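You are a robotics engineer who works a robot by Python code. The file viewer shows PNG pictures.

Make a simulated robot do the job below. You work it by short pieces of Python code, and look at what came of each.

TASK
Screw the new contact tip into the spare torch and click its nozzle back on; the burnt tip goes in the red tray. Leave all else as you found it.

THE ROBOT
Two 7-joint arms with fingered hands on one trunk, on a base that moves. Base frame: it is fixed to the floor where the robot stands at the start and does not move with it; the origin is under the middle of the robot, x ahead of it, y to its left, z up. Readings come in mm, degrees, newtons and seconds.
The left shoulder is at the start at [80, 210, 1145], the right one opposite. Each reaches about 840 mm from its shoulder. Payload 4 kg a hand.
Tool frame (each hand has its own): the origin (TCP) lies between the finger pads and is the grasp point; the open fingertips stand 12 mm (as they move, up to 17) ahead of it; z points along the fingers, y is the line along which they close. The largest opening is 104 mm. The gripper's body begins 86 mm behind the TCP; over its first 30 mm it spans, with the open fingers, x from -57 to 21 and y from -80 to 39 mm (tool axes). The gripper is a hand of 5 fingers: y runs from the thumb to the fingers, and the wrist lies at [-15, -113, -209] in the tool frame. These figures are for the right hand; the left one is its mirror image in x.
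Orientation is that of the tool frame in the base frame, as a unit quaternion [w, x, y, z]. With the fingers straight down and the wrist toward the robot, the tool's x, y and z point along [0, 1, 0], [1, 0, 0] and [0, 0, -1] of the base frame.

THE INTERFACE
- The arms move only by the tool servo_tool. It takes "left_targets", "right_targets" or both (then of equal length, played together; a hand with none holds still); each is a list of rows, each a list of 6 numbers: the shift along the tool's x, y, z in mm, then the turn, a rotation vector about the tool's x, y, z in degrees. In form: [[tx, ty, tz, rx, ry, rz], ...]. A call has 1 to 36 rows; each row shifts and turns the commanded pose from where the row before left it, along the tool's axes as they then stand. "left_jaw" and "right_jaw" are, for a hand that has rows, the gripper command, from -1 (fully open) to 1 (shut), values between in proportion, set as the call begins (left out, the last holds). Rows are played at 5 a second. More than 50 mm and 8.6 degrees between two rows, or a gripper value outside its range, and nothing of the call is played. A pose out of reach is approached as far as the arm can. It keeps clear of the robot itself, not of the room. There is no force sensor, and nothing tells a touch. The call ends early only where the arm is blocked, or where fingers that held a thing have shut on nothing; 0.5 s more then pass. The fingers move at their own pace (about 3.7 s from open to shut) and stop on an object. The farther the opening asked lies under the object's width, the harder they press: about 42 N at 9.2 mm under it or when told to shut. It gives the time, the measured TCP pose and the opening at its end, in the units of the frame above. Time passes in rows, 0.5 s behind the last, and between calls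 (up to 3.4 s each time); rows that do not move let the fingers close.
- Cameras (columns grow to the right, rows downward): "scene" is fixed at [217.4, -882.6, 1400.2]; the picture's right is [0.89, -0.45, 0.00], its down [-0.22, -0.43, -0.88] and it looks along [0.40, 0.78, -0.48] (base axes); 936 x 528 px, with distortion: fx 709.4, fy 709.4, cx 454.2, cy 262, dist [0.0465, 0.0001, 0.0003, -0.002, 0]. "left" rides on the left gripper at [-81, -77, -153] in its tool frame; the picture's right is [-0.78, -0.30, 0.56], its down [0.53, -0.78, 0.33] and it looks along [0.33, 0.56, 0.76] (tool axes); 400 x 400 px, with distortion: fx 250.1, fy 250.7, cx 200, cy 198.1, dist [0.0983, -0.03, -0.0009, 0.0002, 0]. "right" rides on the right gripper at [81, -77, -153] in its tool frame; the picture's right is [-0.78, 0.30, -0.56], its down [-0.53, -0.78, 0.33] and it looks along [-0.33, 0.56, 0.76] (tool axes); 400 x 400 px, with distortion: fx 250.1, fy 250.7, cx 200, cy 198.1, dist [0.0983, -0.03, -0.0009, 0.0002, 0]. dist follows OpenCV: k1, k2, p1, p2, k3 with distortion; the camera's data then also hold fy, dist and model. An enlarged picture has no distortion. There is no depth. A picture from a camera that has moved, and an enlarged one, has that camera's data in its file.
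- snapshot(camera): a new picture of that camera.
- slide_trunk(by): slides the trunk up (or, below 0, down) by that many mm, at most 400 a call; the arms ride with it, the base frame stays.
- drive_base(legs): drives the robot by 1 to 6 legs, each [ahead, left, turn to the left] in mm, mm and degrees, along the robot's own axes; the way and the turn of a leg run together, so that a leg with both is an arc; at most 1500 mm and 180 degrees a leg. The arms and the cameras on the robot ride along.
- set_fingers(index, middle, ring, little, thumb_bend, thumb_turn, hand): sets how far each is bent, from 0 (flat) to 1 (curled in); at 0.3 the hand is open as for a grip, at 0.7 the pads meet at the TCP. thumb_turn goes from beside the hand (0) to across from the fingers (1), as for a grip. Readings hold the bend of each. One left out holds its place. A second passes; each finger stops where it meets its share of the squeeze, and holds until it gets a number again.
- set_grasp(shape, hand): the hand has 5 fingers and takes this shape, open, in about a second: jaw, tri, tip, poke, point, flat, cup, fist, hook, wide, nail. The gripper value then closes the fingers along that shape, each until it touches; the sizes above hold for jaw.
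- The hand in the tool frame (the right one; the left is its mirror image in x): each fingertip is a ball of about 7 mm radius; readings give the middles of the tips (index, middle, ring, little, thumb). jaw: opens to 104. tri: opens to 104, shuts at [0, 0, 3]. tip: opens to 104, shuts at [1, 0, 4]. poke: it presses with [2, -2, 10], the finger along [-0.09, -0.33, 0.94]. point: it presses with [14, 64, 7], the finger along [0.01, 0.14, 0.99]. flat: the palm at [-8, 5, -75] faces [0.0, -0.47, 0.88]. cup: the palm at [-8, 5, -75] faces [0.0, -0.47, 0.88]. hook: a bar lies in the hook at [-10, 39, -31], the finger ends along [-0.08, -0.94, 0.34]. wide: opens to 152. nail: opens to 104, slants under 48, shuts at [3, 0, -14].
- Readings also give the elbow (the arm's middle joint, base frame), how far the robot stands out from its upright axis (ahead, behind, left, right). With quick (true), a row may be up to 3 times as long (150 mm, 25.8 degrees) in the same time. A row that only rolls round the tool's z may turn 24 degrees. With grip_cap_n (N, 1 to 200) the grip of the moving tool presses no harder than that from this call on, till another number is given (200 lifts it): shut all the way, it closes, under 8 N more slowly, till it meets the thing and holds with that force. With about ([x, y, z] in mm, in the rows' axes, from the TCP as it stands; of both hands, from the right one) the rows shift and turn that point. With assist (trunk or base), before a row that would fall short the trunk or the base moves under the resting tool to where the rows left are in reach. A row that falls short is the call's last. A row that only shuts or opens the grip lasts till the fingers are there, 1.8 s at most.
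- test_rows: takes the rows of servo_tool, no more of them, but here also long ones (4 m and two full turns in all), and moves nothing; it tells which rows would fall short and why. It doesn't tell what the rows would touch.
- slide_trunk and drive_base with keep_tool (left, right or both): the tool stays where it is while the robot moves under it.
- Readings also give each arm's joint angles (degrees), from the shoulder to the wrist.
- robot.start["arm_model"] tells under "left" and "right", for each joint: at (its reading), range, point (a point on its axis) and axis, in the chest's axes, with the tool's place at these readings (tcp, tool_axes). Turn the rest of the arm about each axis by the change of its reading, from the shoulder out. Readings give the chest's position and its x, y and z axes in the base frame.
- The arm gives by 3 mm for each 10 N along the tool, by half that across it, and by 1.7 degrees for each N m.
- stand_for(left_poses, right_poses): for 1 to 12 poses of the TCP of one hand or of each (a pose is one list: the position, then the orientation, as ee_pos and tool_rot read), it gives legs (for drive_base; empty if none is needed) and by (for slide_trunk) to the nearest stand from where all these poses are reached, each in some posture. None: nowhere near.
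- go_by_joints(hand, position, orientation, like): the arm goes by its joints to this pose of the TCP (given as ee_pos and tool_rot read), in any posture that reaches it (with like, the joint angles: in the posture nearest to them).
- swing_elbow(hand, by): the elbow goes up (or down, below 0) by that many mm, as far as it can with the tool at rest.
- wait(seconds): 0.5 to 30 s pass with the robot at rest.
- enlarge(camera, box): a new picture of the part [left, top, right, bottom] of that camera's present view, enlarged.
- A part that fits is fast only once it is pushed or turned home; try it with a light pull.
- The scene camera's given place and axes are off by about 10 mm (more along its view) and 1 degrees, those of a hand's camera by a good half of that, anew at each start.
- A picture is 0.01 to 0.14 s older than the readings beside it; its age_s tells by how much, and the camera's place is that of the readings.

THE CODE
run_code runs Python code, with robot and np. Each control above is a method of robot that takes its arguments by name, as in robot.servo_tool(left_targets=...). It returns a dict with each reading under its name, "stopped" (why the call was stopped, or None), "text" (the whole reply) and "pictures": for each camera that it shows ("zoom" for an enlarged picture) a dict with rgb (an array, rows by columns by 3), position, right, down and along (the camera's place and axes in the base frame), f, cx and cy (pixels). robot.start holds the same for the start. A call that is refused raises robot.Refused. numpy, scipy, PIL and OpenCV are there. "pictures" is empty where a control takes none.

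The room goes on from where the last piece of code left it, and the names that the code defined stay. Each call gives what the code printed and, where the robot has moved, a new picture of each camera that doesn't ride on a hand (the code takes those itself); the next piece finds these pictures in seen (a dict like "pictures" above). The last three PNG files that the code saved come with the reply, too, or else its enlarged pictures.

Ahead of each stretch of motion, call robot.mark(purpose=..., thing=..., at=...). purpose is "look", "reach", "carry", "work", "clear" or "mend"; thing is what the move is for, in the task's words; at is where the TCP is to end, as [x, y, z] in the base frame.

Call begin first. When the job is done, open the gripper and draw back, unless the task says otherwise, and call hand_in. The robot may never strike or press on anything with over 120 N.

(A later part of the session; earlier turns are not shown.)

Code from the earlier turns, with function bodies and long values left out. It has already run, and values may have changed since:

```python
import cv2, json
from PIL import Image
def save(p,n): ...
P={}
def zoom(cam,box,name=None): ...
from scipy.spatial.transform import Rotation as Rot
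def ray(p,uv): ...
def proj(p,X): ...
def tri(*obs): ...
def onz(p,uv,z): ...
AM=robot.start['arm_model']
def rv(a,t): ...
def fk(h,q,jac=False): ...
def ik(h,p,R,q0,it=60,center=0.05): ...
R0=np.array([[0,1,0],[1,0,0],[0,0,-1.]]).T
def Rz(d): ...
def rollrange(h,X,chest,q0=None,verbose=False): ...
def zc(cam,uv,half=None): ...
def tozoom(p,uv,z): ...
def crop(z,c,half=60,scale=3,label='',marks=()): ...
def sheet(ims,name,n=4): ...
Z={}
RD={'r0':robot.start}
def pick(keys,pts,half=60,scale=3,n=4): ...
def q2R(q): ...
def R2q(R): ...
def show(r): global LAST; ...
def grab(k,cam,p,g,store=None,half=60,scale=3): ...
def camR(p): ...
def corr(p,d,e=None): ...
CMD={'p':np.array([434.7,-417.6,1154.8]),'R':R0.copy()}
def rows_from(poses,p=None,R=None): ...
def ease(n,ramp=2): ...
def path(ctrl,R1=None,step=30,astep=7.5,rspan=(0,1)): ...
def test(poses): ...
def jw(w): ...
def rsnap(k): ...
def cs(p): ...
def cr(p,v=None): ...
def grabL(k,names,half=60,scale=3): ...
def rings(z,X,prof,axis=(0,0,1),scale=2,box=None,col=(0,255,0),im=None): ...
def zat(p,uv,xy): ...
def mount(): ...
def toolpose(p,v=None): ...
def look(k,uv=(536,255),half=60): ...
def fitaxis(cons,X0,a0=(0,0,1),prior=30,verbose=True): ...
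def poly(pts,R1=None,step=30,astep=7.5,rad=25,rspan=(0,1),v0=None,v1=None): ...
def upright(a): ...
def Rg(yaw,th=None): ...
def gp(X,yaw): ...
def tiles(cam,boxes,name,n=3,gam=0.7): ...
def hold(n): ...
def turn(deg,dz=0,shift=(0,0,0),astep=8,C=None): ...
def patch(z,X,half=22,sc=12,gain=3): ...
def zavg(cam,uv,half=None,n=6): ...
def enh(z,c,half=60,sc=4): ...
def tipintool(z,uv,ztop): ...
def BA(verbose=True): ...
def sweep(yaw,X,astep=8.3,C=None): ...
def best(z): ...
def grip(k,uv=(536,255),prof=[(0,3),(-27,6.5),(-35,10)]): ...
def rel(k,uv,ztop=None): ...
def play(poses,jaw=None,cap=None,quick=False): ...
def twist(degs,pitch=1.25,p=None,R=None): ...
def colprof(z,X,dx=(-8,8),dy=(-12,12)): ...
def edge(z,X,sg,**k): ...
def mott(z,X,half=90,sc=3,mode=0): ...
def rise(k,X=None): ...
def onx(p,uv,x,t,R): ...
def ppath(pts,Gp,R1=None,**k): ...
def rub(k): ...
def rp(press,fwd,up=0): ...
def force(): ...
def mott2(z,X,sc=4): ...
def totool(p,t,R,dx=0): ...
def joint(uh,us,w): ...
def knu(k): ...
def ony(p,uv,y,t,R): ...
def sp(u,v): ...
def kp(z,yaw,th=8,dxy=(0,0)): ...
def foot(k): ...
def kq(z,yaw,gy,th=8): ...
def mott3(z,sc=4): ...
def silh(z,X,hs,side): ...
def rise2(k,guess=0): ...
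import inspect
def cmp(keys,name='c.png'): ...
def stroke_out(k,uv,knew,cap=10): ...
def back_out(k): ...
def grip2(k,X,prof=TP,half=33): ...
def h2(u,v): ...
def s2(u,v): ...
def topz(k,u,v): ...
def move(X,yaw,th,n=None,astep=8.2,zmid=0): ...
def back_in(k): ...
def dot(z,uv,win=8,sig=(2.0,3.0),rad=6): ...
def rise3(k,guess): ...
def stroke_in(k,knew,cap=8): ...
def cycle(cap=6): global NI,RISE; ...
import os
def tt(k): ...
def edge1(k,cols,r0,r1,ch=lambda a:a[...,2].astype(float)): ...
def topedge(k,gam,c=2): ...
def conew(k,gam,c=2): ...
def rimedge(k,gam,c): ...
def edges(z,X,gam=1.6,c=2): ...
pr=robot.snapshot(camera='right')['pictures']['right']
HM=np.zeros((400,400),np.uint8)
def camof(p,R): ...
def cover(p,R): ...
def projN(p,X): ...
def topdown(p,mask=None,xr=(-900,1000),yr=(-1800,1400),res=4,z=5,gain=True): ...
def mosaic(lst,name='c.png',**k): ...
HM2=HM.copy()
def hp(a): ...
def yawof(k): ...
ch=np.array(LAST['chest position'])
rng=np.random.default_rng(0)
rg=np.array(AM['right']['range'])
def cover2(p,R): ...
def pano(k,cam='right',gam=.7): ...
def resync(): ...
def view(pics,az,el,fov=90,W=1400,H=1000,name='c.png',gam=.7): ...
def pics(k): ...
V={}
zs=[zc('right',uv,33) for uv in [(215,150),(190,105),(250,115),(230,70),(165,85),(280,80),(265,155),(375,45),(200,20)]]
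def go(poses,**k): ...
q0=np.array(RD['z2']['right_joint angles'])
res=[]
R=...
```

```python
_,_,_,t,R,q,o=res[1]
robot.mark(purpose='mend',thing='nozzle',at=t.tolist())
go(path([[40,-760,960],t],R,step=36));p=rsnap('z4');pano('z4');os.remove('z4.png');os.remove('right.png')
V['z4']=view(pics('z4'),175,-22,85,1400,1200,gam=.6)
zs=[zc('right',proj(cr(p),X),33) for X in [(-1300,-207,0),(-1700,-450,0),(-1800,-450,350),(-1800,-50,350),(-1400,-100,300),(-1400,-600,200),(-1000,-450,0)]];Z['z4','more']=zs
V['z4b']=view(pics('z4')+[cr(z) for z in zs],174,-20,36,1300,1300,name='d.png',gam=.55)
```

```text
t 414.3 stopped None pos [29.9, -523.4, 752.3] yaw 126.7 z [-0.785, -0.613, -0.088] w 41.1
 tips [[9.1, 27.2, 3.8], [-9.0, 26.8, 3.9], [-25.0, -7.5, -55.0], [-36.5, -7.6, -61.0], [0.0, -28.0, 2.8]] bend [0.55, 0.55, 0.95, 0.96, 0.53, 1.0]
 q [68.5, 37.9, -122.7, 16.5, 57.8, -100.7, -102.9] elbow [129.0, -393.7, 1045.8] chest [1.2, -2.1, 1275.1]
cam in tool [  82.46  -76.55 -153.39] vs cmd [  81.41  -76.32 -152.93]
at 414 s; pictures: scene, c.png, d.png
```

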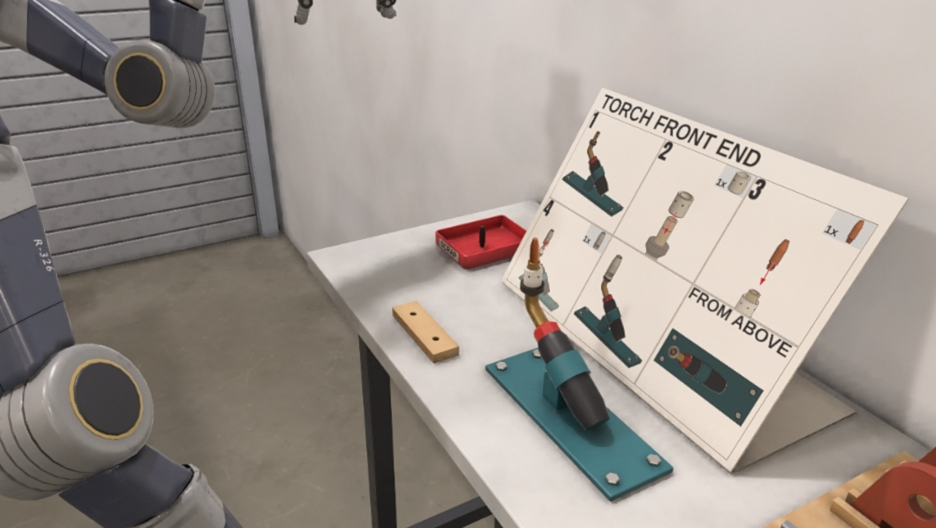

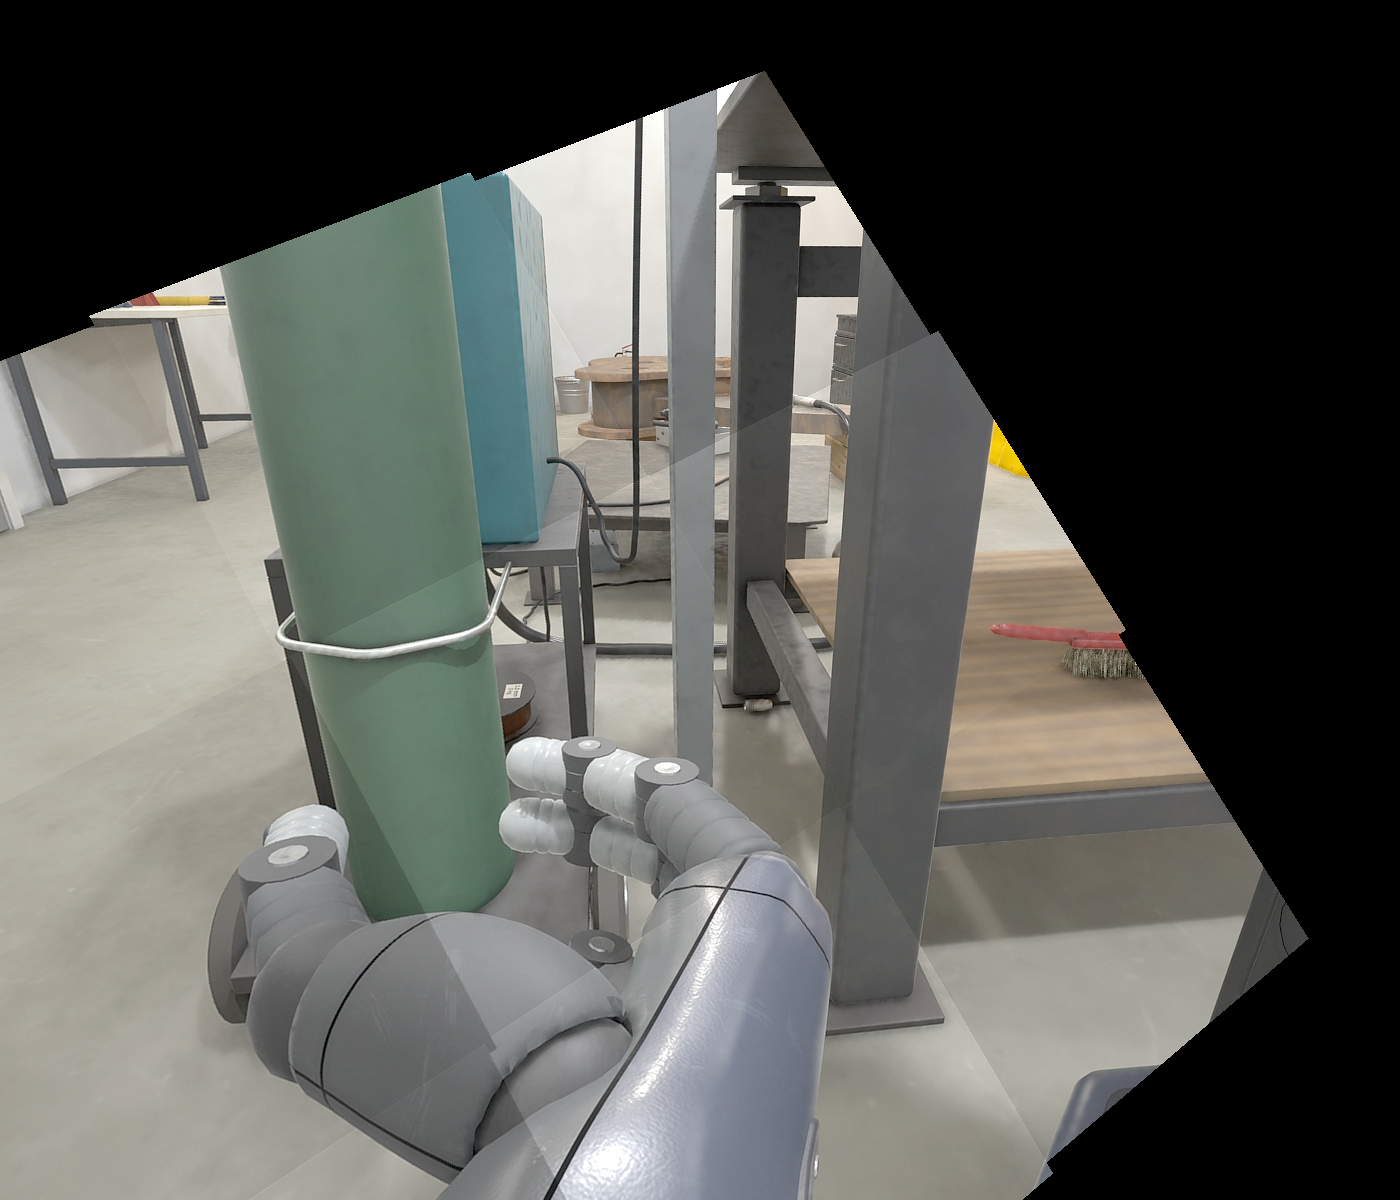

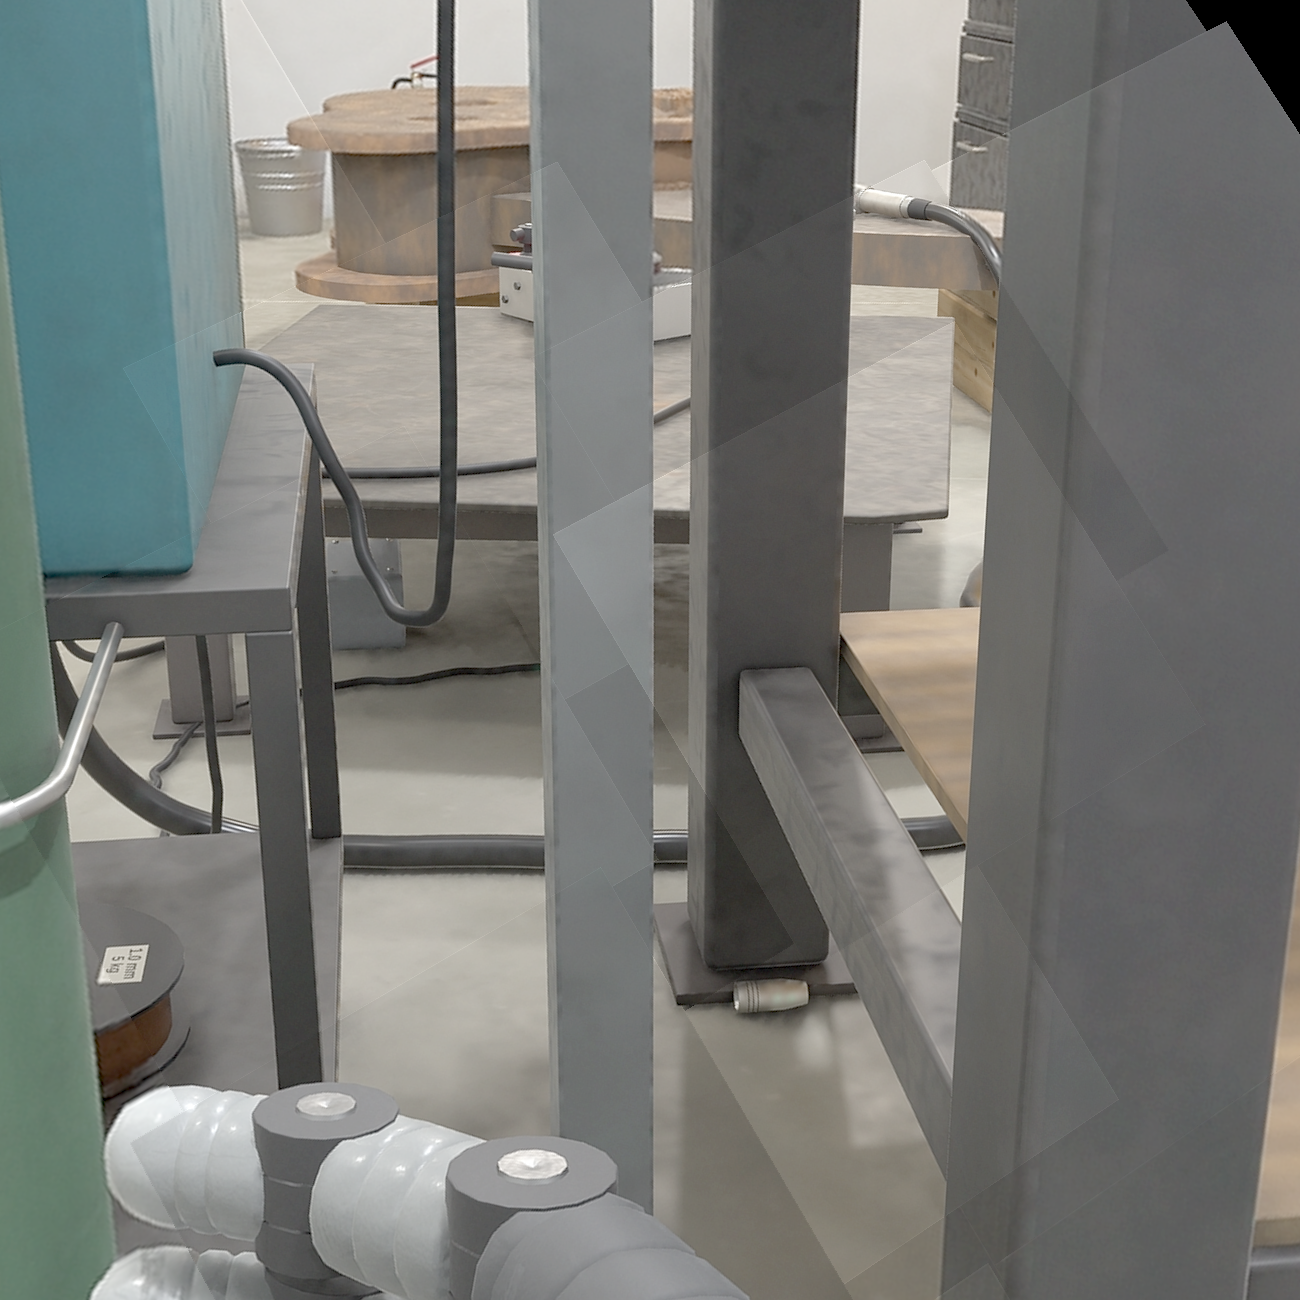

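```python
a=V['z4b'];b=V['z3b'];a0=V['z4'];b0=V['z3']
np.set_printoptions(precision=0,suppress=True)
print('plate corner',tri((a,(948,511)),(b,(876,907))))
print('shelf rear corner',tri((a,(840,613)),(b,(842,1090))))
print('rail top far corner',tri((a,(806,668)),(b,(829,1180))))
print('shelf front',tri((a0,(945,795)),(b0,(1106,902))))
print('brush',tri((a0,(1072,645)),(b0,(1190,750))))
for n,uv,z in [('noz wide',(738,997),12.6),('noz narrow',(807,993),12.6),('foot FR',(677,1004),0),('foot BR',(652,915),0),('leg FR',(706,968),10),('leg FL',(828,962),10),('leg BR',(689,920),10),('hose',(450,853),15),('hose',(930,835),15),('plat foot R',(153,739),0),('plat foot R',(250,735),0),('plat leg R',(172,722),8),('plat foot L',(903,750),0),('plat leg L',(884,738),8),('plat far foot',(922,533),0)]:
    print(n,onz(a,uv,z))
print('deck rear corner',[onz(a,(343,836),z) for z in (80,100,120)])
xl=onz(a,(706,968),10)[0]
print('rail at leg',onx(a,(739,671),xl),onx(a,(806,668),xl),onx(a,(740,732),xl))
print('leg top plate',onx(a0,(733,198),xl+30),'apron',onx(a0,(803,247),xl-20),onx(a0,(803,296),xl-20),'top underside',onx(a0,(718,171),xl-150))
np.set_printoptions(precision=2)
```

```text
plate corner (array([-1759.,    39.,   300.]), [1.14, 1.14])
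shelf rear corner (array([-1395.,  -141.,   323.]), [4.72, 4.72])
rail top far corner (array([-1282.,  -192.,   316.]), [2.38, 2.38])
shelf front (array([-559., -106.,  305.]), [2.98, 2.98])
brush (array([-827.,  187.,  364.]), [4.56, 4.56])
noz wide [-1296.  -242.    13.]
noz narrow [-1296.  -183.    13.]
foot FR [-1311.  -292.     0.]
foot BR [-1476.  -297.     0.]
leg FR [-1353.  -262.    10.]
leg FL [-1353.  -154.    10.]
leg BR [-1444.  -266.    10.]
hose [-1598.  -482.    15.]
hose [-1589.    -5.    15.]
plat foot R [-1961.  -815.     0.]
plat foot R [-1962.  -706.     0.]
plat leg R [-1991.  -796.     8.]
plat foot L [-1841.    25.     0.]
plat leg L [-1859.     7.     8.]
plat far foot [-2669.   242.     0.]
deck rear corner [array([-1509.,  -579.,    80.]), array([-1466.,  -577.,   100.]), array([-1423.,  -574.,   120.])]
Traceback (most recent call last):
  File "code160", line 12, in <module>
    print('rail at leg',onx(a,(739,671),xl),onx(a,(806,668),xl),onx(a,(740,732),xl))
                        ~~~^^^^^^^^^^^^^^^^
TypeError: onx() missing 2 required positional arguments: 't' and 'R'
at 414 s; pictures: none, as the robot has not moved
```

```python
def onp(p,uv,i,val):
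    o,d=ray(p,uv);return o+d*(val-o[i])/d[i]
print('rail at leg',onp(a,(739,671),0,xl),onp(a,(806,668),0,xl),onp(a,(740,732),0,xl))
print('leg top plate',onp(a0,(733,198),0,xl+30),'apron',onp(a0,(803,247),0,xl-20),onp(a0,(803,296),0,xl-20),'top underside',onp(a0,(718,171),0,xl-150))
for n,uv in [('plate near edge',(340,500)),('plate far R',(318,306)),('plate far L',(953,318)),('plate R edge',(250,358))]: print(n,onz(a,uv,300))
print('plate near edge b',onz(b,(375,937),300))
print('table top far corner',[onz(b,(567,188),z) for z in (1000,1020,1040)],'near',[onz(b0,(1155,464),z) for z in (1000,1020,1040)])
print('trolley top rear',onp(a,(316,364),1,-575),'front',onp(a,(291,590),1,-565),'welder top',onp(a0,(542,215),1,-620))
print('cord',onp(a,(445,300),0,-950),onp(a,(420,620),0,-1000),onp(a,(215,357),1,-620))
print('post',onp(a,(652,900),0,-900),onp(a,(558,900),0,-900))
V['z2']=view([cr(P['z2'])]+[cr(Z['noz0'])],180,-50,90,1200,1000,gam=.6)
np.set_printoptions(precision=2)
```

```text
rail at leg [-1353.  -237.   287.] [-1353.  -181.   288.] [-1353.  -235.   232.]
leg top plate [-1323.  -282.  1025.] apron [-1373.  -142.   949.] [-1373.  -138.   863.] top underside [-1503.  -290.  1090.]
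plate near edge [-1869.  -585.   300.]
plate far R [-3015.  -665.   300.]
plate far L [-2810.   310.   300.]
plate R edge [-2619.  -739.   300.]
plate near edge b [-1844.  -473.   300.]
table top far corner [array([-2134.,  -187.,  1000.]), array([-1994.,  -220.,  1020.]), array([-1853.,  -254.,  1040.])] near [array([-703., -144., 1000.]), array([-652., -181., 1020.]), array([-601., -217., 1040.])]
trolley top rear [-1442.  -575.   534.] front [-934. -565.  507.] welder top [-1341.  -620.   997.]
cord [-950. -470.  671.] [-1000.  -492.   463.] [-1127.  -620.   605.]
post [-900. -358.  312.] [-900. -415.  316.]
at 414 s; pictures: c.png
```

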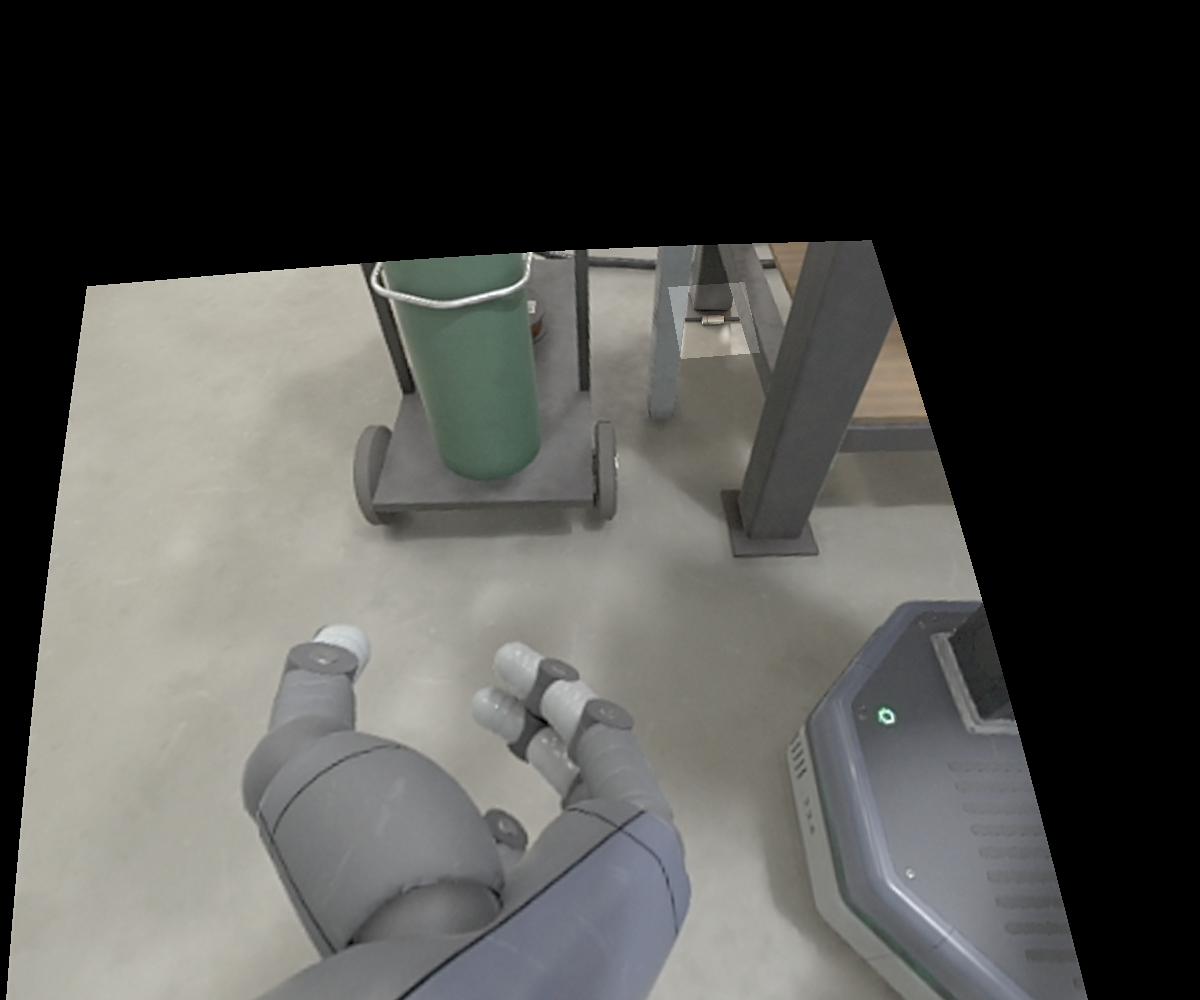

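```python
z=zc('right',proj(cr(P['z4']),(-827,170,350)),40);Z['z4','brush']=z
v1=view([cr(P['z4']),cr(z)],147,-23,22,800,450,name=None)
v2=view(pics('z3')+[cr(z) for z in Z['z3','more']],133,-35,22,800,450,name=None)
V['br4'],V['br3']=v1,v2
M=[]
for k,pp in [('m6',cr(pr)),('i18',cr(P['i18'])),('k5',cr(P['k5'])),('z0',cr(P['z0']))]:
    im,ok=topdown(pp,None,xr=(420,870),yr=(-1380,-580),res=1,z=905);M.append(im)
Image.fromarray(np.vstack([np.hstack([v1['rgb'],v2['rgb']]),np.hstack(M[:2]),np.hstack(M[2:])])).save('c.png')
c=V['z2']
for n,uv,zz in [('wheel contact',(607,512),0),('wheel front',(608,500),100),('wheel top',(606,440),200),('deck',(592,494),100),('deck',(376,497),100),('leg',(748,537),10),('leg',(797,537),10),('foot',(733,556),0),('foot',(818,554),0),('foot',(722,491),10),('post',(650,419),0),('post',(674,419),0),('base bottom',(818,912),15),('base bottom',(784,760),15)]: print(n,np.round(onz(c,uv,zz)))
for zz in (200,230,260): print(zz,np.round(onz(c,(886,716),zz)),np.round(onz(c,(907,867),zz)),np.round(onz(c,(888,885),zz)))
print(tri((c,(886,716)),(cr(pr),(219,344))))
```

```text
wheel contact [-604. -516.    0.]
wheel front [-553. -515.  100.]
wheel top [-616. -520.  200.]
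deck [-568. -547.  100.]
deck [-561. -966.  100.]
leg [-531. -231.   10.]
leg [-531. -132.   10.]
foot [-491. -265.    0.]
foot [-496.  -95.    0.]
foot [-654. -268.   10.]
post [-894. -410.    0.]
post [-894. -351.    0.]
base bottom [  99. -238.   15.]
base bottom [ -97. -245.   15.]
200 [ -97. -154.  200.] [  74. -182.  200.] [  92. -209.  200.]
230 [ -86. -168.  230.] [  79. -196.  230.] [  96. -222.  230.]
260 [ -75. -182.  260.] [  83. -209.  260.] [  99. -234.  260.]
(array([ -76.09, -181.  ,  253.56]), [2.01, 2.01])
at 414 s; pictures: c.png
```

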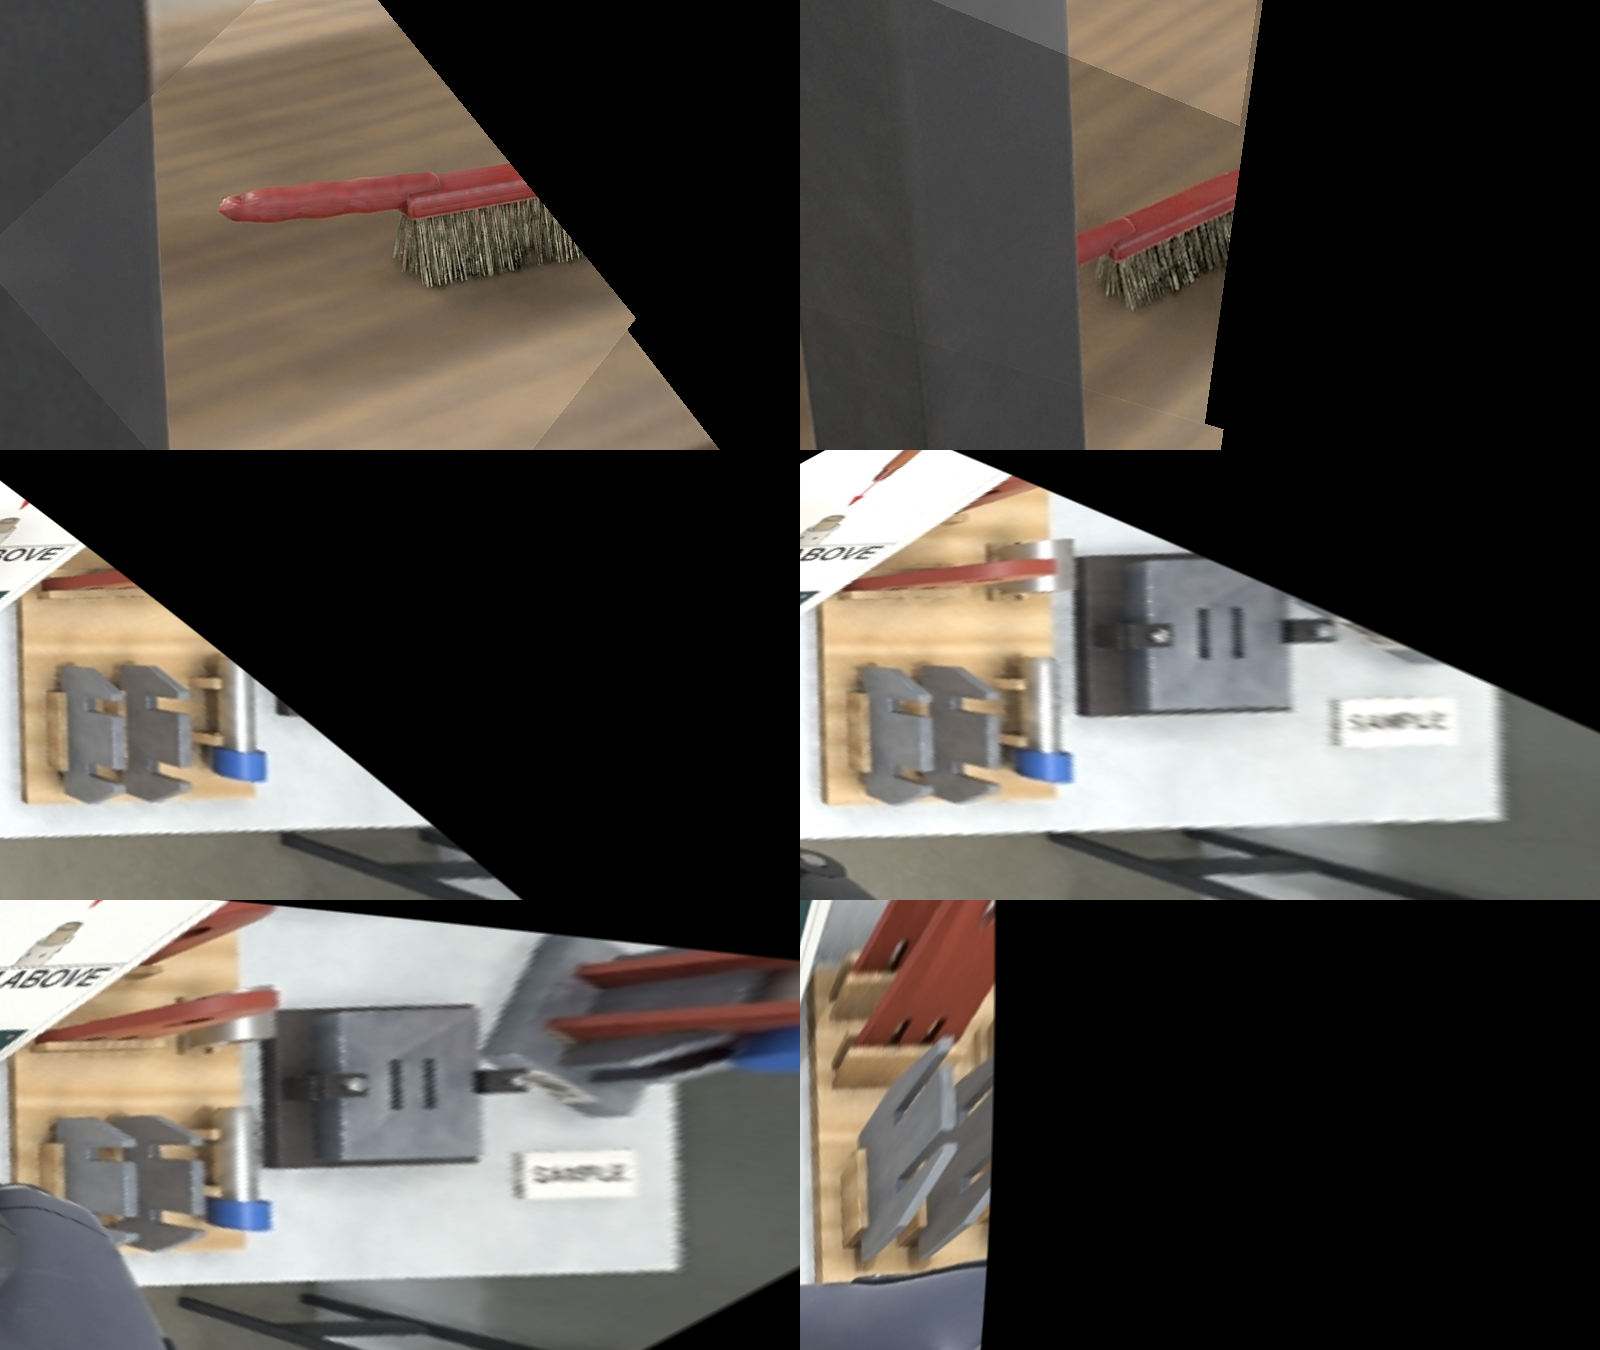

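```python
print('head corner',tri((v1,(411,215)),(v2,(317,256))),'junction',tri((v1,(438,183)),(v2,(333,224))),'bristle foot',tri((v1,(426,286)),(v2,(332,307))))
for zz in (355,365,375): print(zz,'end',onz(v1,(220,207),zz),'junction',onz(v1,(433,182),zz),'far',onz(v1,(514,171),zz),onz(v2,(440,181),zz))
q=np.array([0,90,0,2,0,0,0.]);t,R,pts=fk('right',q);print(t,[np.round(p) for p in pts])
for q4 in (2,5,10,15,20,30):
    q[3]=q4;t,R,pts=fk('right',q);print(q4,np.linalg.norm(pts[5]-pts[1]))
print(R.T@(pts[5]-t),R.T@(pts[6]-t))
sn=robot.snapshot(camera='scene')['pictures']['scene'];save(zc('scene',(130,400),125),'c.png')
q=np.array(LAST['right_joint angles']);t,R,pts=fk('right',q);print([(np.round(p+ch),np.round(proj(cs(sn),p+ch)),round((p+ch-cs(sn)['position'])@sn['along'])) for p in pts])
```

```text
head corner (array([-833.18,  197.13,  361.16]), [0.28, 0.28]) junction (array([-840.8 ,  223.23,  375.13]), [0.44, 0.44]) bristle foot (array([-820.93,  200.65,  314.72]), [0.1, 0.1])
355 end [-924.85  107.18  355.  ] junction [-885.42  248.95  355.  ] far [-872.05  306.76  355.  ] [-839.72  350.85  355.  ]
365 end [-903.36   95.95  365.  ] junction [-864.69  234.97  365.  ] far [-851.58  291.66  365.  ] [-829.78  339.68  365.  ]
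375 end [-881.86   84.72  375.  ] junction [-843.96  220.99  375.  ] far [-831.11  276.56  375.  ] [-819.84  328.5   375.  ]
[ 912.88 -193.24  -13.95] [array([  77., -208.,   71.]), array([  77., -208.,    1.]), array([ 167., -208.,    1.]), array([ 377., -208.,  -19.]), array([ 472., -208.,    5.]), array([ 676., -208.,   13.]), array([ 746., -208.,   15.])]
2 599.1992160125736
5 597.6702146756546
10 594.2122719454323
15 589.6232124414115
20 583.9117717005649
30 569.1673505451371
[ -15.08 -113.5  -209.2 ] [ -15.05  -71.32 -153.24]
[(array([  79., -210., 1345.]), array([-161.,  -52.]), 512), (array([  80., -210., 1275.]), array([-117.,   53.]), 545), (array([ 100., -262., 1205.]), array([-54., 162.]), 547), (array([ 135., -396., 1046.]), array([ 63., 418.]), 531), (array([ 184., -413.,  962.]), array([160., 492.]), 577), (array([ 265., -484.,  789.]), array([304., 657.]), 636), (array([ 196., -486.,  773.]), array([228., 708.]), 615)]
at 414 s; pictures: c.png
```

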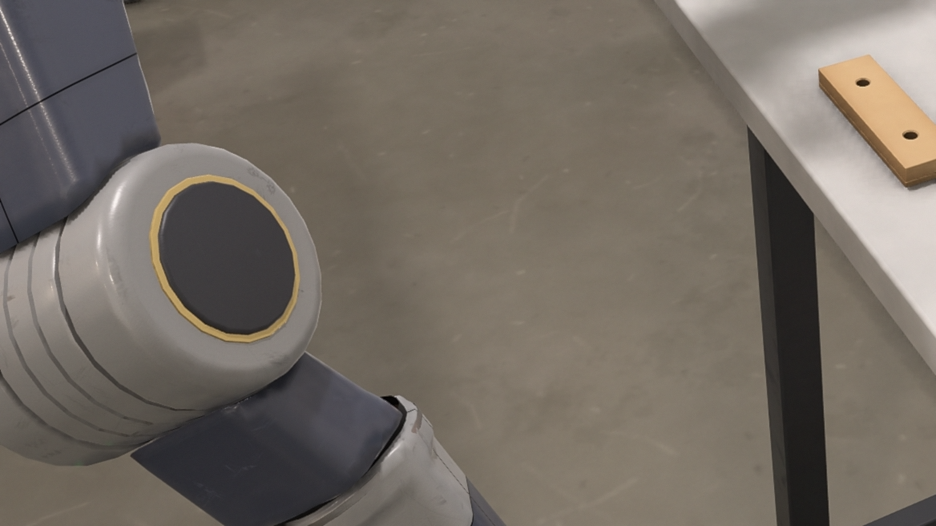

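```python
OB={'leg':([-635,-238,0],[-528,-130,1030]),'foot':([-660,-268,0],[-490,-95,10]),'farleg':([-1455,-262,0],[-1350,-154,1030]),'rail1':([-1000,-224,232],[-631,-154,288]),'rail2':([-1353,-237,232],[-1000,-166,288]),
'shelf':([-1430,-125,232],[-555,700,314]),'apron':([-610,-130,863],[-550,700,950]),'top':([-1520,-300,1020],[-450,860,1300]),'leg2':([-635,670,0],[-528,790,1030]),'post':([-955,-412,0],[-894,-351,2000]),
'deck':([-1460,-966,0],[-560,-547,105]),'wheel':([-710,-540,0],[-510,-500,200]),'frame':([-1460,-966,0],[-930,-555,1000]),'cyl':([-870,-880,0],[-630,-640,1400]),'cord':([-1130,-620,450],[-930,-440,1100]),
'bench':([445,-1330,840],[870,82,1070]),'bleg':([475,25,0],[525,75,850]),'floor':([-3000,-3000,-100],[3000,3000,0])}
OBN=list(OB);OLO=np.array([OB[k][0] for k in OBN],float);OHI=np.array([OB[k][1] for k in OBN],float)
HAND=np.array([(-15,-71,-153,38),(-15,-45,-125,36),(-15,-10,-105,32),(-35,20,-88,24),(0,22,-88,24),(-45,32,-72,14),(-20,42,-72,15),(10,42,-72,15),(8,48,-35,10),(-10,48,-35,10),(-28,25,-32,10),(-48,18,-40,10),(-28,0,-35,10),(-42,0,-45,10),
 (9,36,-10,9),(-9,36,-10,9),(9,22,4,8),(-9,22,4,8),(0,-22,3,8),(0,-36,-15,10),(0,-48,-55,16),(0,-50,-90,20),(82,-77,-153,22),(45,-77,-153,16),(60,-85,-180,16)],float)
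BRUSH=np.array([(0,0,z,13) for z in (0,30,60,90)]+[(0,y,z,28) for z in (115,155,195,235) for y in (10,28)],float)
def spheres(h,q,st,sag=None):
    t,R,pts=fk(h,q);S=[(pts[0],70),(pts[1],78)]
    S+=[(pts[1]+(pts[3]-pts[1])*u,52) for u in (.3,.55,.8)]+[(pts[3],68)]+[(pts[4]+(pts[5]-pts[4])*u,42) for u in (0,.25,.5,.75)]+[(pts[5],56)]
    Hh=HAND*[1 if h=='right' else -1,1,1,1]
    C=np.r_[np.array([a for a,b in S]),t+Hh[:,:3]@R.T];rr=np.r_[[b for a,b in S],Hh[:,3]]
    if sag is not None: C=np.r_[C,t+BRUSH[:,:3]@(R@rv([1,0,0],-np.radians(sag))).T];rr=np.r_[rr,BRUSH[:,3]]
    return C@Rz(st[2]).T+[st[0],st[1],st[3]],rr
def clear(h,q,st,sag=None,n=3,skip=()):
    C,rr=spheres(h,q,st,sag);D=np.linalg.norm(np.maximum(np.maximum(OLO[None]-C[:,None],C[:,None]-OHI[None]),0),axis=2)-rr[:,None]
    return sorted([(int(D[:,j].min()),OBN[j],int(D[:,j].argmin())) for j in range(len(OBN)) if OBN[j] not in skip])[:n]
def loc(p,R,st): return Rz(-st[2])@(np.array(p,float)-[st[0],st[1],st[3]]),Rz(-st[2])@R
def palmup(az,pitch,roll=0):
    a,e=np.radians([az,pitch]);z=np.array([np.cos(a)*np.cos(e),np.sin(a)*np.cos(e),-np.sin(e)]);x=np.array([np.sin(a),-np.cos(a),0]);return np.c_[x,np.cross(z,x),z]@Rz(roll)
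def allik(h,p,R,st,n=30):
    pl_,Rl=loc(p,R,st);rg=np.array(AM[h]['range']);out=[]
    for i in range(n):
        q,e,pts=ik(h,pl_,Rl,rng.uniform(rg[:,0],rg[:,1]),it=80)
        if e<1 and all(np.abs(q-o).max()>25 for o in out):out.append(q)
    return out
def marg(q,h='right'): rg=np.array(AM[h]['range']);return int(np.minimum(q-rg[:,0],rg[:,1]-q).min())
print('RAKE');st=(-245,-370,-110,625)
for p,R in [((-1085,-255,130),palmup(171,3)),((-790,-310,140),palmup(155,-10))]:
    for q in allik('right',p,R,st): print(np.round(q),marg(q),clear('right',q,st,15))
    print()
print('PICK')
for st in [(-225,100,-135,680),(-230,250,-110,680),(-225,100,-110,680)]:
    print(st)
    for q in allik('right',(-886,125,367),palmup(71,20),st): print(np.round(q),marg(q),clear('right',q,st))
```

```text
RAKE
[  98.   55. -119.   33.   -4.  -16.  -69.] 8 [(-26, 'leg', 4), (-8, 'rail1', 35), (-6, 'post', 10)]
[  96.   37.  -49.   33.   -2.  -15. -142.] 11 [(-21, 'leg', 5), (-8, 'rail1', 35), (-6, 'post', 10)]
[ 61.  39.  60.  33.   4. -16. 130.] 30 [(-8, 'rail1', 35), (-6, 'post', 10), (2, 'floor', 47)]
[-82. -56.  57.  32.  -4. -16. -64.] 9 [(-24, 'leg', 4), (-8, 'rail1', 35), (-6, 'post', 10)]
[ 58.  50. 102.  33.   4. -17.  87.] 30 [(-8, 'rail1', 35), (-6, 'post', 10), (2, 'floor', 47)]

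[ 71. -23. -10.  81.  86.  32. 108.] 36 [(26, 'wheel', 10), (45, 'leg', 33), (60, 'post', 41)]
[ 12. -25.  17.  81. -70. -54. -68.] 41 [(26, 'wheel', 10), (45, 'leg', 33), (60, 'post', 41)]
[ 42. -23.   4.  81.  98.  43. 108.] 43 [(26, 'wheel', 10), (45, 'leg', 33), (60, 'post', 41)]
[-53. -41.  28.  81. -33. -83. -44.] 25 [(-68, 'leg', 5), (26, 'wheel', 10), (48, 'shelf', 5)]

PICK
(-225, 100, -135, 680)
[ 13.  80. 110.  22.  47.  91. 124.] 19 [(9, 'shelf', 19), (83, 'leg', 5), (96, 'apron', 0)]
[ 13.  71.  64.  22. -88. -99. -59.] 15 [(9, 'shelf', 19), (91, 'leg', 5), (96, 'apron', 0)]
[  34.   77.  -94.   22.   69. -103.  -38.] 12 [(9, 'shelf', 19), (96, 'apron', 0), (188, 'rail1', 15)]
[  31.   68.  -44.   22.   18. -109.  -45.] 5 [(9, 'shelf', 19), (96, 'apron', 0), (188, 'rail1', 15)]
[  12.   76.   90.   22. -113.  -95.  -58.] 19 [(9, 'shelf', 19), (80, 'leg', 5), (96, 'apron', 0)]
[  33.   81. -114.   22.  -91.   99.  143.] 15 [(9, 'shelf', 19), (96, 'apron', 0), (188, 'rail1', 15)]
(-230, 250, -110, 680)
[  52.   74.  -76.   21.   53. -108.  -34.] 7 [(9, 'shelf', 19), (79, 'apron', 0), (188, 'rail1', 15)]
[  38.   67.   21.   21.  -44. -109.  -50.] 6 [(9, 'shelf', 19), (79, 'apron', 0), (166, 'leg', 5)]
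[  33.   71.   59.   21.  -81. -103.  -53.] 12 [(9, 'shelf', 19), (79, 'apron', 0), (128, 'leg', 5)]
[ 31.  78.  97.  21.  61.  96. 128.] 18 [(9, 'shelf', 19), (79, 'apron', 0), (114, 'leg', 5)]
[  50.   83. -129.   21.  -73.   98.  148.] 16 [(9, 'shelf', 19), (79, 'apron', 0), (188, 'rail1', 15)]
[ 34.  70.  50.  21. 108. 105. 128.] 10 [(9, 'shelf', 19), (79, 'apron', 0), (136, 'leg', 5)]
[  52.   80. -110.   21.   87. -102.  -32.] 13 [(9, 'shelf', 19), (79, 'apron', 0), (188, 'rail1', 15)]
(-225, 100, -110, 680)
[ 35.  83. 112.  46.  46.  77. 108.] 34 [(-7, 'leg', 5), (9, 'shelf', 19), (82, 'apron', 0)]
[-101.  -66.  109.   46.   39. -112.  -41.] 0 [(9, 'shelf', 19), (82, 'apron', 0), (164, 'leg', 1)]
[  40.   58.   47.   46.  -70. -102.  -77.] 12 [(9, 'shelf', 19), (24, 'leg', 5), (82, 'apron', 0)]
[-101.  -66.  109.   46. -141.  113.  139.] 0 [(9, 'shelf', 19), (82, 'apron', 0), (164, 'leg', 1)]
[  33.   77.   97.   46. -118.  -83.  -76.] 32 [(-18, 'leg', 5), (9, 'shelf', 19), (82, 'apron', 0)]
[ 34.  66.  72.  46.  87.  93. 102.] 22 [(-10, 'leg', 5), (9, 'shelf', 19), (82, 'apron', 0)]
[  81.   74.  -90.   46.   60. -106.  -35.] 8 [(9, 'shelf', 19), (82, 'apron', 0), (164, 'leg', 1)]
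[  81.   75.  -92.   46. -118.  106.  145.] 9 [(9, 'shelf', 19), (82, 'apron', 0), (164, 'leg', 1)]
[ 41.  57.  43.  46. 113. 104. 103.] 11 [(9, 'shelf', 19), (30, 'leg', 5), (82, 'apron', 0)]
at 414 s; pictures: none, as the robot has not moved
```

```python
from scipy.optimize import minimize
def Dmat(C,rr):
    d=np.maximum(OLO[None]-C[:,None],C[:,None]-OHI[None]);return np.linalg.norm(np.maximum(d,0),axis=2)+np.minimum(d.max(2),0)-rr[:,None]
def baseclear(x,y):
    j=[OBN.index(k) for k in ('foot','leg','wheel','deck','leg2','shelf','bleg')];c=np.array([x,y]);return np.linalg.norm(np.maximum(np.maximum(OLO[j,:2]-c,c-OHI[j,:2]),0),axis=1)-270
def rakeopt(a,L,q0,target=(-1312,-212,22),bm=14,st0=(-245,-370,-110)):
    cp=rv([1,0,0],-np.radians(a))@np.array([0,54,L])
    def parts(x):
        st=(x[7]*10,x[8]*10,x[9],626);t,R,pts=fk('right',x[:7]);Rw=Rz(st[2])@R;tw=Rz(st[2])@t+[st[0],st[1],st[3]];return st,tw,Rw
    def con(x):
        st,tw,Rw=parts(x);C,rr=spheres('right',x[:7],st);c=tw+Rw@cp
        return np.r_[(Dmat(C,rr)[:,[0,3,4,9,11,17]].ravel()-x[10]*5)/10,(baseclear(st[0],st[1])-bm)/10,(target[0]-c[0])/10,(15-abs(c[1]-target[1]))/10,(2-abs(c[2]-target[2]))/10,(0.17-abs(Rw[2,0]))*20]
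    o=minimize(lambda x:-x[10],np.r_[q0,st0[0]/10,st0[1]/10,st0[2],0],constraints={'type':'ineq','fun':con},bounds=[(l+8,h-8) for l,h in rg]+[(None,None)]*4,method='SLSQP',options={'maxiter':300})
    st,tw,Rw=parts(o.x);print(a,L,'clear',round(o.x[10]*5),'viol',round(con(o.x).min(),2),np.round(o.x[:7]),np.round(st),'tcp',np.round(tw),'az',round(np.degrees(np.arctan2(Rw[1,2],Rw[0,2]))),'pitch',round(-np.degrees(np.arcsin(Rw[2,2]))),'roll',round(Rw[2,0],2),clear('right',o.x[:7],st,n=4))
for a,L in [(5,260),(15,260),(25,260),(15,240),(15,220),(15,280)]: rakeopt(a,L,[60,39,60,33,4,-16,130])
```

```text
5 260 clear 24 viol -0.0 [ 49.  36.  25.  13. -15.   8. 164.] [-242. -406. -132.  626.] tcp [-1055.  -249.    87.] az 178 pitch -3 roll 0.17 [(24, 'floor', 17), (24, 'leg', 5), (24, 'post', 10), (24, 'rail1', 10)]
15 260 clear 26 viol -0.0 [ 54.  37.  25.  10. -15.  16. 164.] [-242. -406. -130.  626.] tcp [-1062.  -237.   105.] az 176 pitch -9 roll 0.17 [(25, 'leg', 5), (25, 'post', 10), (25, 'rail1', 10), (34, 'floor', 17)]
25 260 clear 23 viol -0.0 [ 48.  38.  31.  10. -19.  20. 164.] [-242. -406. -133.  626.] tcp [-1072.  -240.   128.] az 176 pitch -13 roll 0.17 [(22, 'leg', 5), (22, 'post', 10), (22, 'rail1', 10), (53, 'floor', 17)]
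15 240 clear 8 viol -0.0 [ 58.  46.  57.  14.  15.  -3. 127.] [-223. -366. -120.  626.] tcp [-1097.  -236.   134.] az 165 pitch 0 roll -0.17 [(7, 'post', 10), (7, 'rail1', 10), (30, 'rail2', 32), (46, 'leg', 1)]
15 220 clear 7 viol -0.0 [ 54.  47.  45.  10.  35.  -5. 115.] [-242. -406. -128.  626.] tcp [-1115.  -249.   133.] az 168 pitch 0 roll -0.17 [(7, 'post', 10), (7, 'rail1', 10), (24, 'rail2', 11), (44, 'leg', 5)]
15 280 clear 33 viol -0.0 [ 57.  29.  13.  21.  -3.  13. 164.] [-241. -404. -127.  626.] tcp [-1042.  -241.   104.] az 175 pitch -9 roll 0.17 [(32, 'floor', 17), (32, 'leg', 5), (32, 'post', 11), (32, 'rail1', 10)]
at 414 s; pictures: none, as the robot has not moved
```

```python
st0=(1,-2,0,1275);pS=np.array([310,-460,1075.]);RS=palmup(-90,15)
for q in allik('right',pS,RS,st0,40):
    t,R,pts=fk('right',q);print(np.round(q),marg(q),np.round(pts[3]),clear('right',q,st0,n=2))
CL={'p':np.array(LAST['left_ee_pos'],float),'R':q2R(LAST['left_tool_rot'])}
def lrows(pts,R1=None,**k):
    c=dict(CMD);CMD.update(CL)
    try: ps=poly(pts,R1,**k);return rows_from(ps),ps[-1]
    finally: CMD.update(c)
rowsL,endL=lrows([[400,220,1130]],Rz(20)@R0)
print(len(rowsL),robot.test_rows(left_targets=rowsL)['text'])
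q,e,pts=ik('left',endL[0]-ch,endL[1],LAST['left_joint angles']);print(np.round(q),e,np.round(pts[3]+ch))
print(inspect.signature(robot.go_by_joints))
```

```text
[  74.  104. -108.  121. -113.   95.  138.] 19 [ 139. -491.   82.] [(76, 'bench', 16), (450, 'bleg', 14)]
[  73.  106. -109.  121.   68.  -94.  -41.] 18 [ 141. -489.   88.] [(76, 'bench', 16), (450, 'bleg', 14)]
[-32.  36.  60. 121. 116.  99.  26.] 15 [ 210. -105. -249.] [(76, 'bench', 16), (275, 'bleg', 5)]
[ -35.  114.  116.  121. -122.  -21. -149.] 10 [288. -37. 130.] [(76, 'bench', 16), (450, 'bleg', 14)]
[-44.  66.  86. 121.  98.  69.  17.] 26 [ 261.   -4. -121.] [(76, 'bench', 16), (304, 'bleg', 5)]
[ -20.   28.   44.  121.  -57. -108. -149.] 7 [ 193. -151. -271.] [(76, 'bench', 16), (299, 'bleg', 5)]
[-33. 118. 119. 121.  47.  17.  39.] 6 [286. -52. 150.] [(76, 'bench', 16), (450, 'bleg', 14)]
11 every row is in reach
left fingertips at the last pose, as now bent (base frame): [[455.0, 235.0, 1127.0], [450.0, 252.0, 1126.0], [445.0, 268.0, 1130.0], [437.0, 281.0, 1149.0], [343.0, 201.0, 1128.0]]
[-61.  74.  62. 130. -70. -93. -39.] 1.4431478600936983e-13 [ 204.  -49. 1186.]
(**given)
at 414 s; pictures: scene
```

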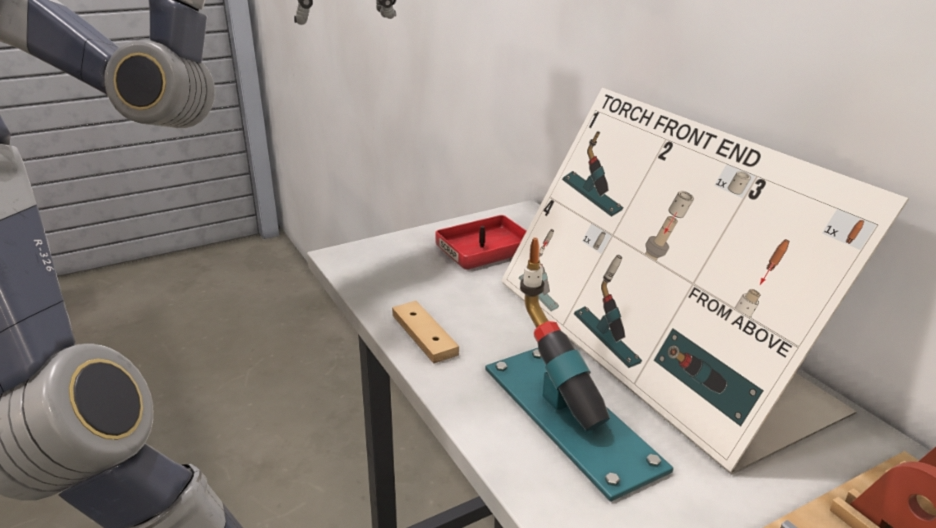

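```python
pS=np.array([270,-560,790.]);RS=palmup(-100,15)
for q in allik('right',pS,RS,st0,40):
    t,R,pts=fk('right',q);print(np.round(q),marg(q),np.round(pts[3]),clear('right',q,st0,n=2))
for X,yaw in [([420,400,1100],0),([420,400,1100],-25),([380,330,950],-20),([450,300,1000],-20)]:
    rowsL,endL=lrows([X],Rz(yaw)@R0);q=np.array(LAST['left_joint angles'])
    for u in np.linspace(0,1,12): q,e,pts=ik('left',CL['p']+(np.array(X)-CL['p'])*u-ch,Rz(yaw*u)@R0,q,it=15)
    print(X,yaw,np.round(q),round(e),np.round(pts[3]+ch),robot.test_rows(left_targets=rowsL)['text'][:40],[clear('left',q,st,n=1) for st in [st0,(30,150,-45,1275),(60,300,-90,1275),(60,300,-90,950),(-225,210,-120,680),(-242,-406,-130,626)]])
```

```text
[ -91.  -54.   57.   79. -161.   76.  127.] 2 [  66. -459. -165.] [(74, 'bench', 10), (403, 'bleg', 10)]
[  85.   59. -128.   79.   24.  -74.  -48.] 19 [  84. -471. -145.] [(74, 'bench', 10), (403, 'bleg', 10)]
[ 80.   5. -46.  79. 147.  69.  75.] 17 [  66. -222. -299.] [(74, 'bench', 10), (403, 'bleg', 10)]
[-82. -41.  69.  79.   4. -79. -68.] 24 [  31. -407. -220.] [(74, 'bench', 10), (403, 'bleg', 10)]
[ 14.   4.  25.  79. 142.  66.  71.] 21 [  82. -201. -300.] [(74, 'bench', 10), (400, 'bleg', 8)]
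[   2.   69.  141.   79. -130.   -0. -121.] 5 [ 364. -206.  -89.] [(72, 'bench', 7), (355, 'bleg', 5)]
[  42.    3.   -5.   79.  -36.  -67. -107.] 47 [  75. -209. -300.] [(74, 'bench', 10), (403, 'bleg', 10)]
[  2.  70. 142.  79. 123.  -0. -15.] 5 [ 365. -208.  -87.] [(72, 'bench', 7), (357, 'bleg', 5)]
[  80.   64. -134.   79. -150.   71.  139.] 13 [ 112. -482. -118.] [(74, 'bench', 10), (403, 'bleg', 10)]
[-26.  36. 107.  79. 116.  40.  45.] 40 [ 233. -113. -238.] [(74, 'bench', 10), (267, 'bleg', 5)]
[  78.    5.  -44.   79.  -34.  -69. -105.] 29 [  66. -221. -300.] [(74, 'bench', 10), (403, 'bleg', 10)]
[  2.  70. 142.  79.   3.   0. 106.] 5 [ 364. -207.  -88.] [(72, 'bench', 7), (356, 'bleg', 5)]
[ -31.   21.   93.   79.  -53.  -53. -124.] 47 [ 162. -135. -278.] [(74, 'bench', 10), (312, 'bleg', 5)]
[-78. -10. 105.  79. 152.  72.  80.] 12 [  49. -250. -296.] [(74, 'bench', 10), (403, 'bleg', 10)]
[  2.  69. 141.  79.  53.   0.  56.] 5 [ 364. -206.  -89.] [(72, 'bench', 7), (355, 'bleg', 5)]
[420, 400, 1100] 0 [ -13.   89.   81.  111.  -55. -101.  -91.] 0 [ 368.  124. 1267.] every row is in reach
left fingertips at [[(148, 'bench', 5)], [(35, 'bench', 27)], [(18, 'bench', 28)], [(-56, 'bench', 10)], [(161, 'leg', 5)], [(181, 'cyl', 5)]]
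[420, 400, 1100] -25 [  -5.   94.   86.  101.  -62. -111. -114.] 0 [ 376.  166. 1296.] every row is in reach
left fingertips at [[(183, 'bench', 5)], [(34, 'bench', 27)], [(18, 'bench', 28)], [(-56, 'bench', 10)], [(193, 'leg', 5)], [(208, 'cyl', 5)]]
[380, 330, 950] -20 [ -26.   48.   94.  115.  -12. -110.  -95.] 0 [ 275.   94. 1078.] every row is in reach
left fingertips at [[(104, 'bench', 5)], [(-15, 'bench', 18)], [(-12, 'bench', 12)], [(-50, 'bench', 10)], [(188, 'leg', 5)], [(218, 'cyl', 5)]]
[450, 300, 1000] -20 [ -28.   61.   85.  110.  -26. -105.  -87.] 0 [ 300.   67. 1129.] every row is in reach
left fingertips at [[(89, 'bench', 5)], [(-12, 'bench', 17)], [(33, 'bench', 24)], [(-25, 'bench', 10)], [(151, 'leg', 5)], [(181, 'cyl', 5)]]
at 414 s; pictures: scene
```

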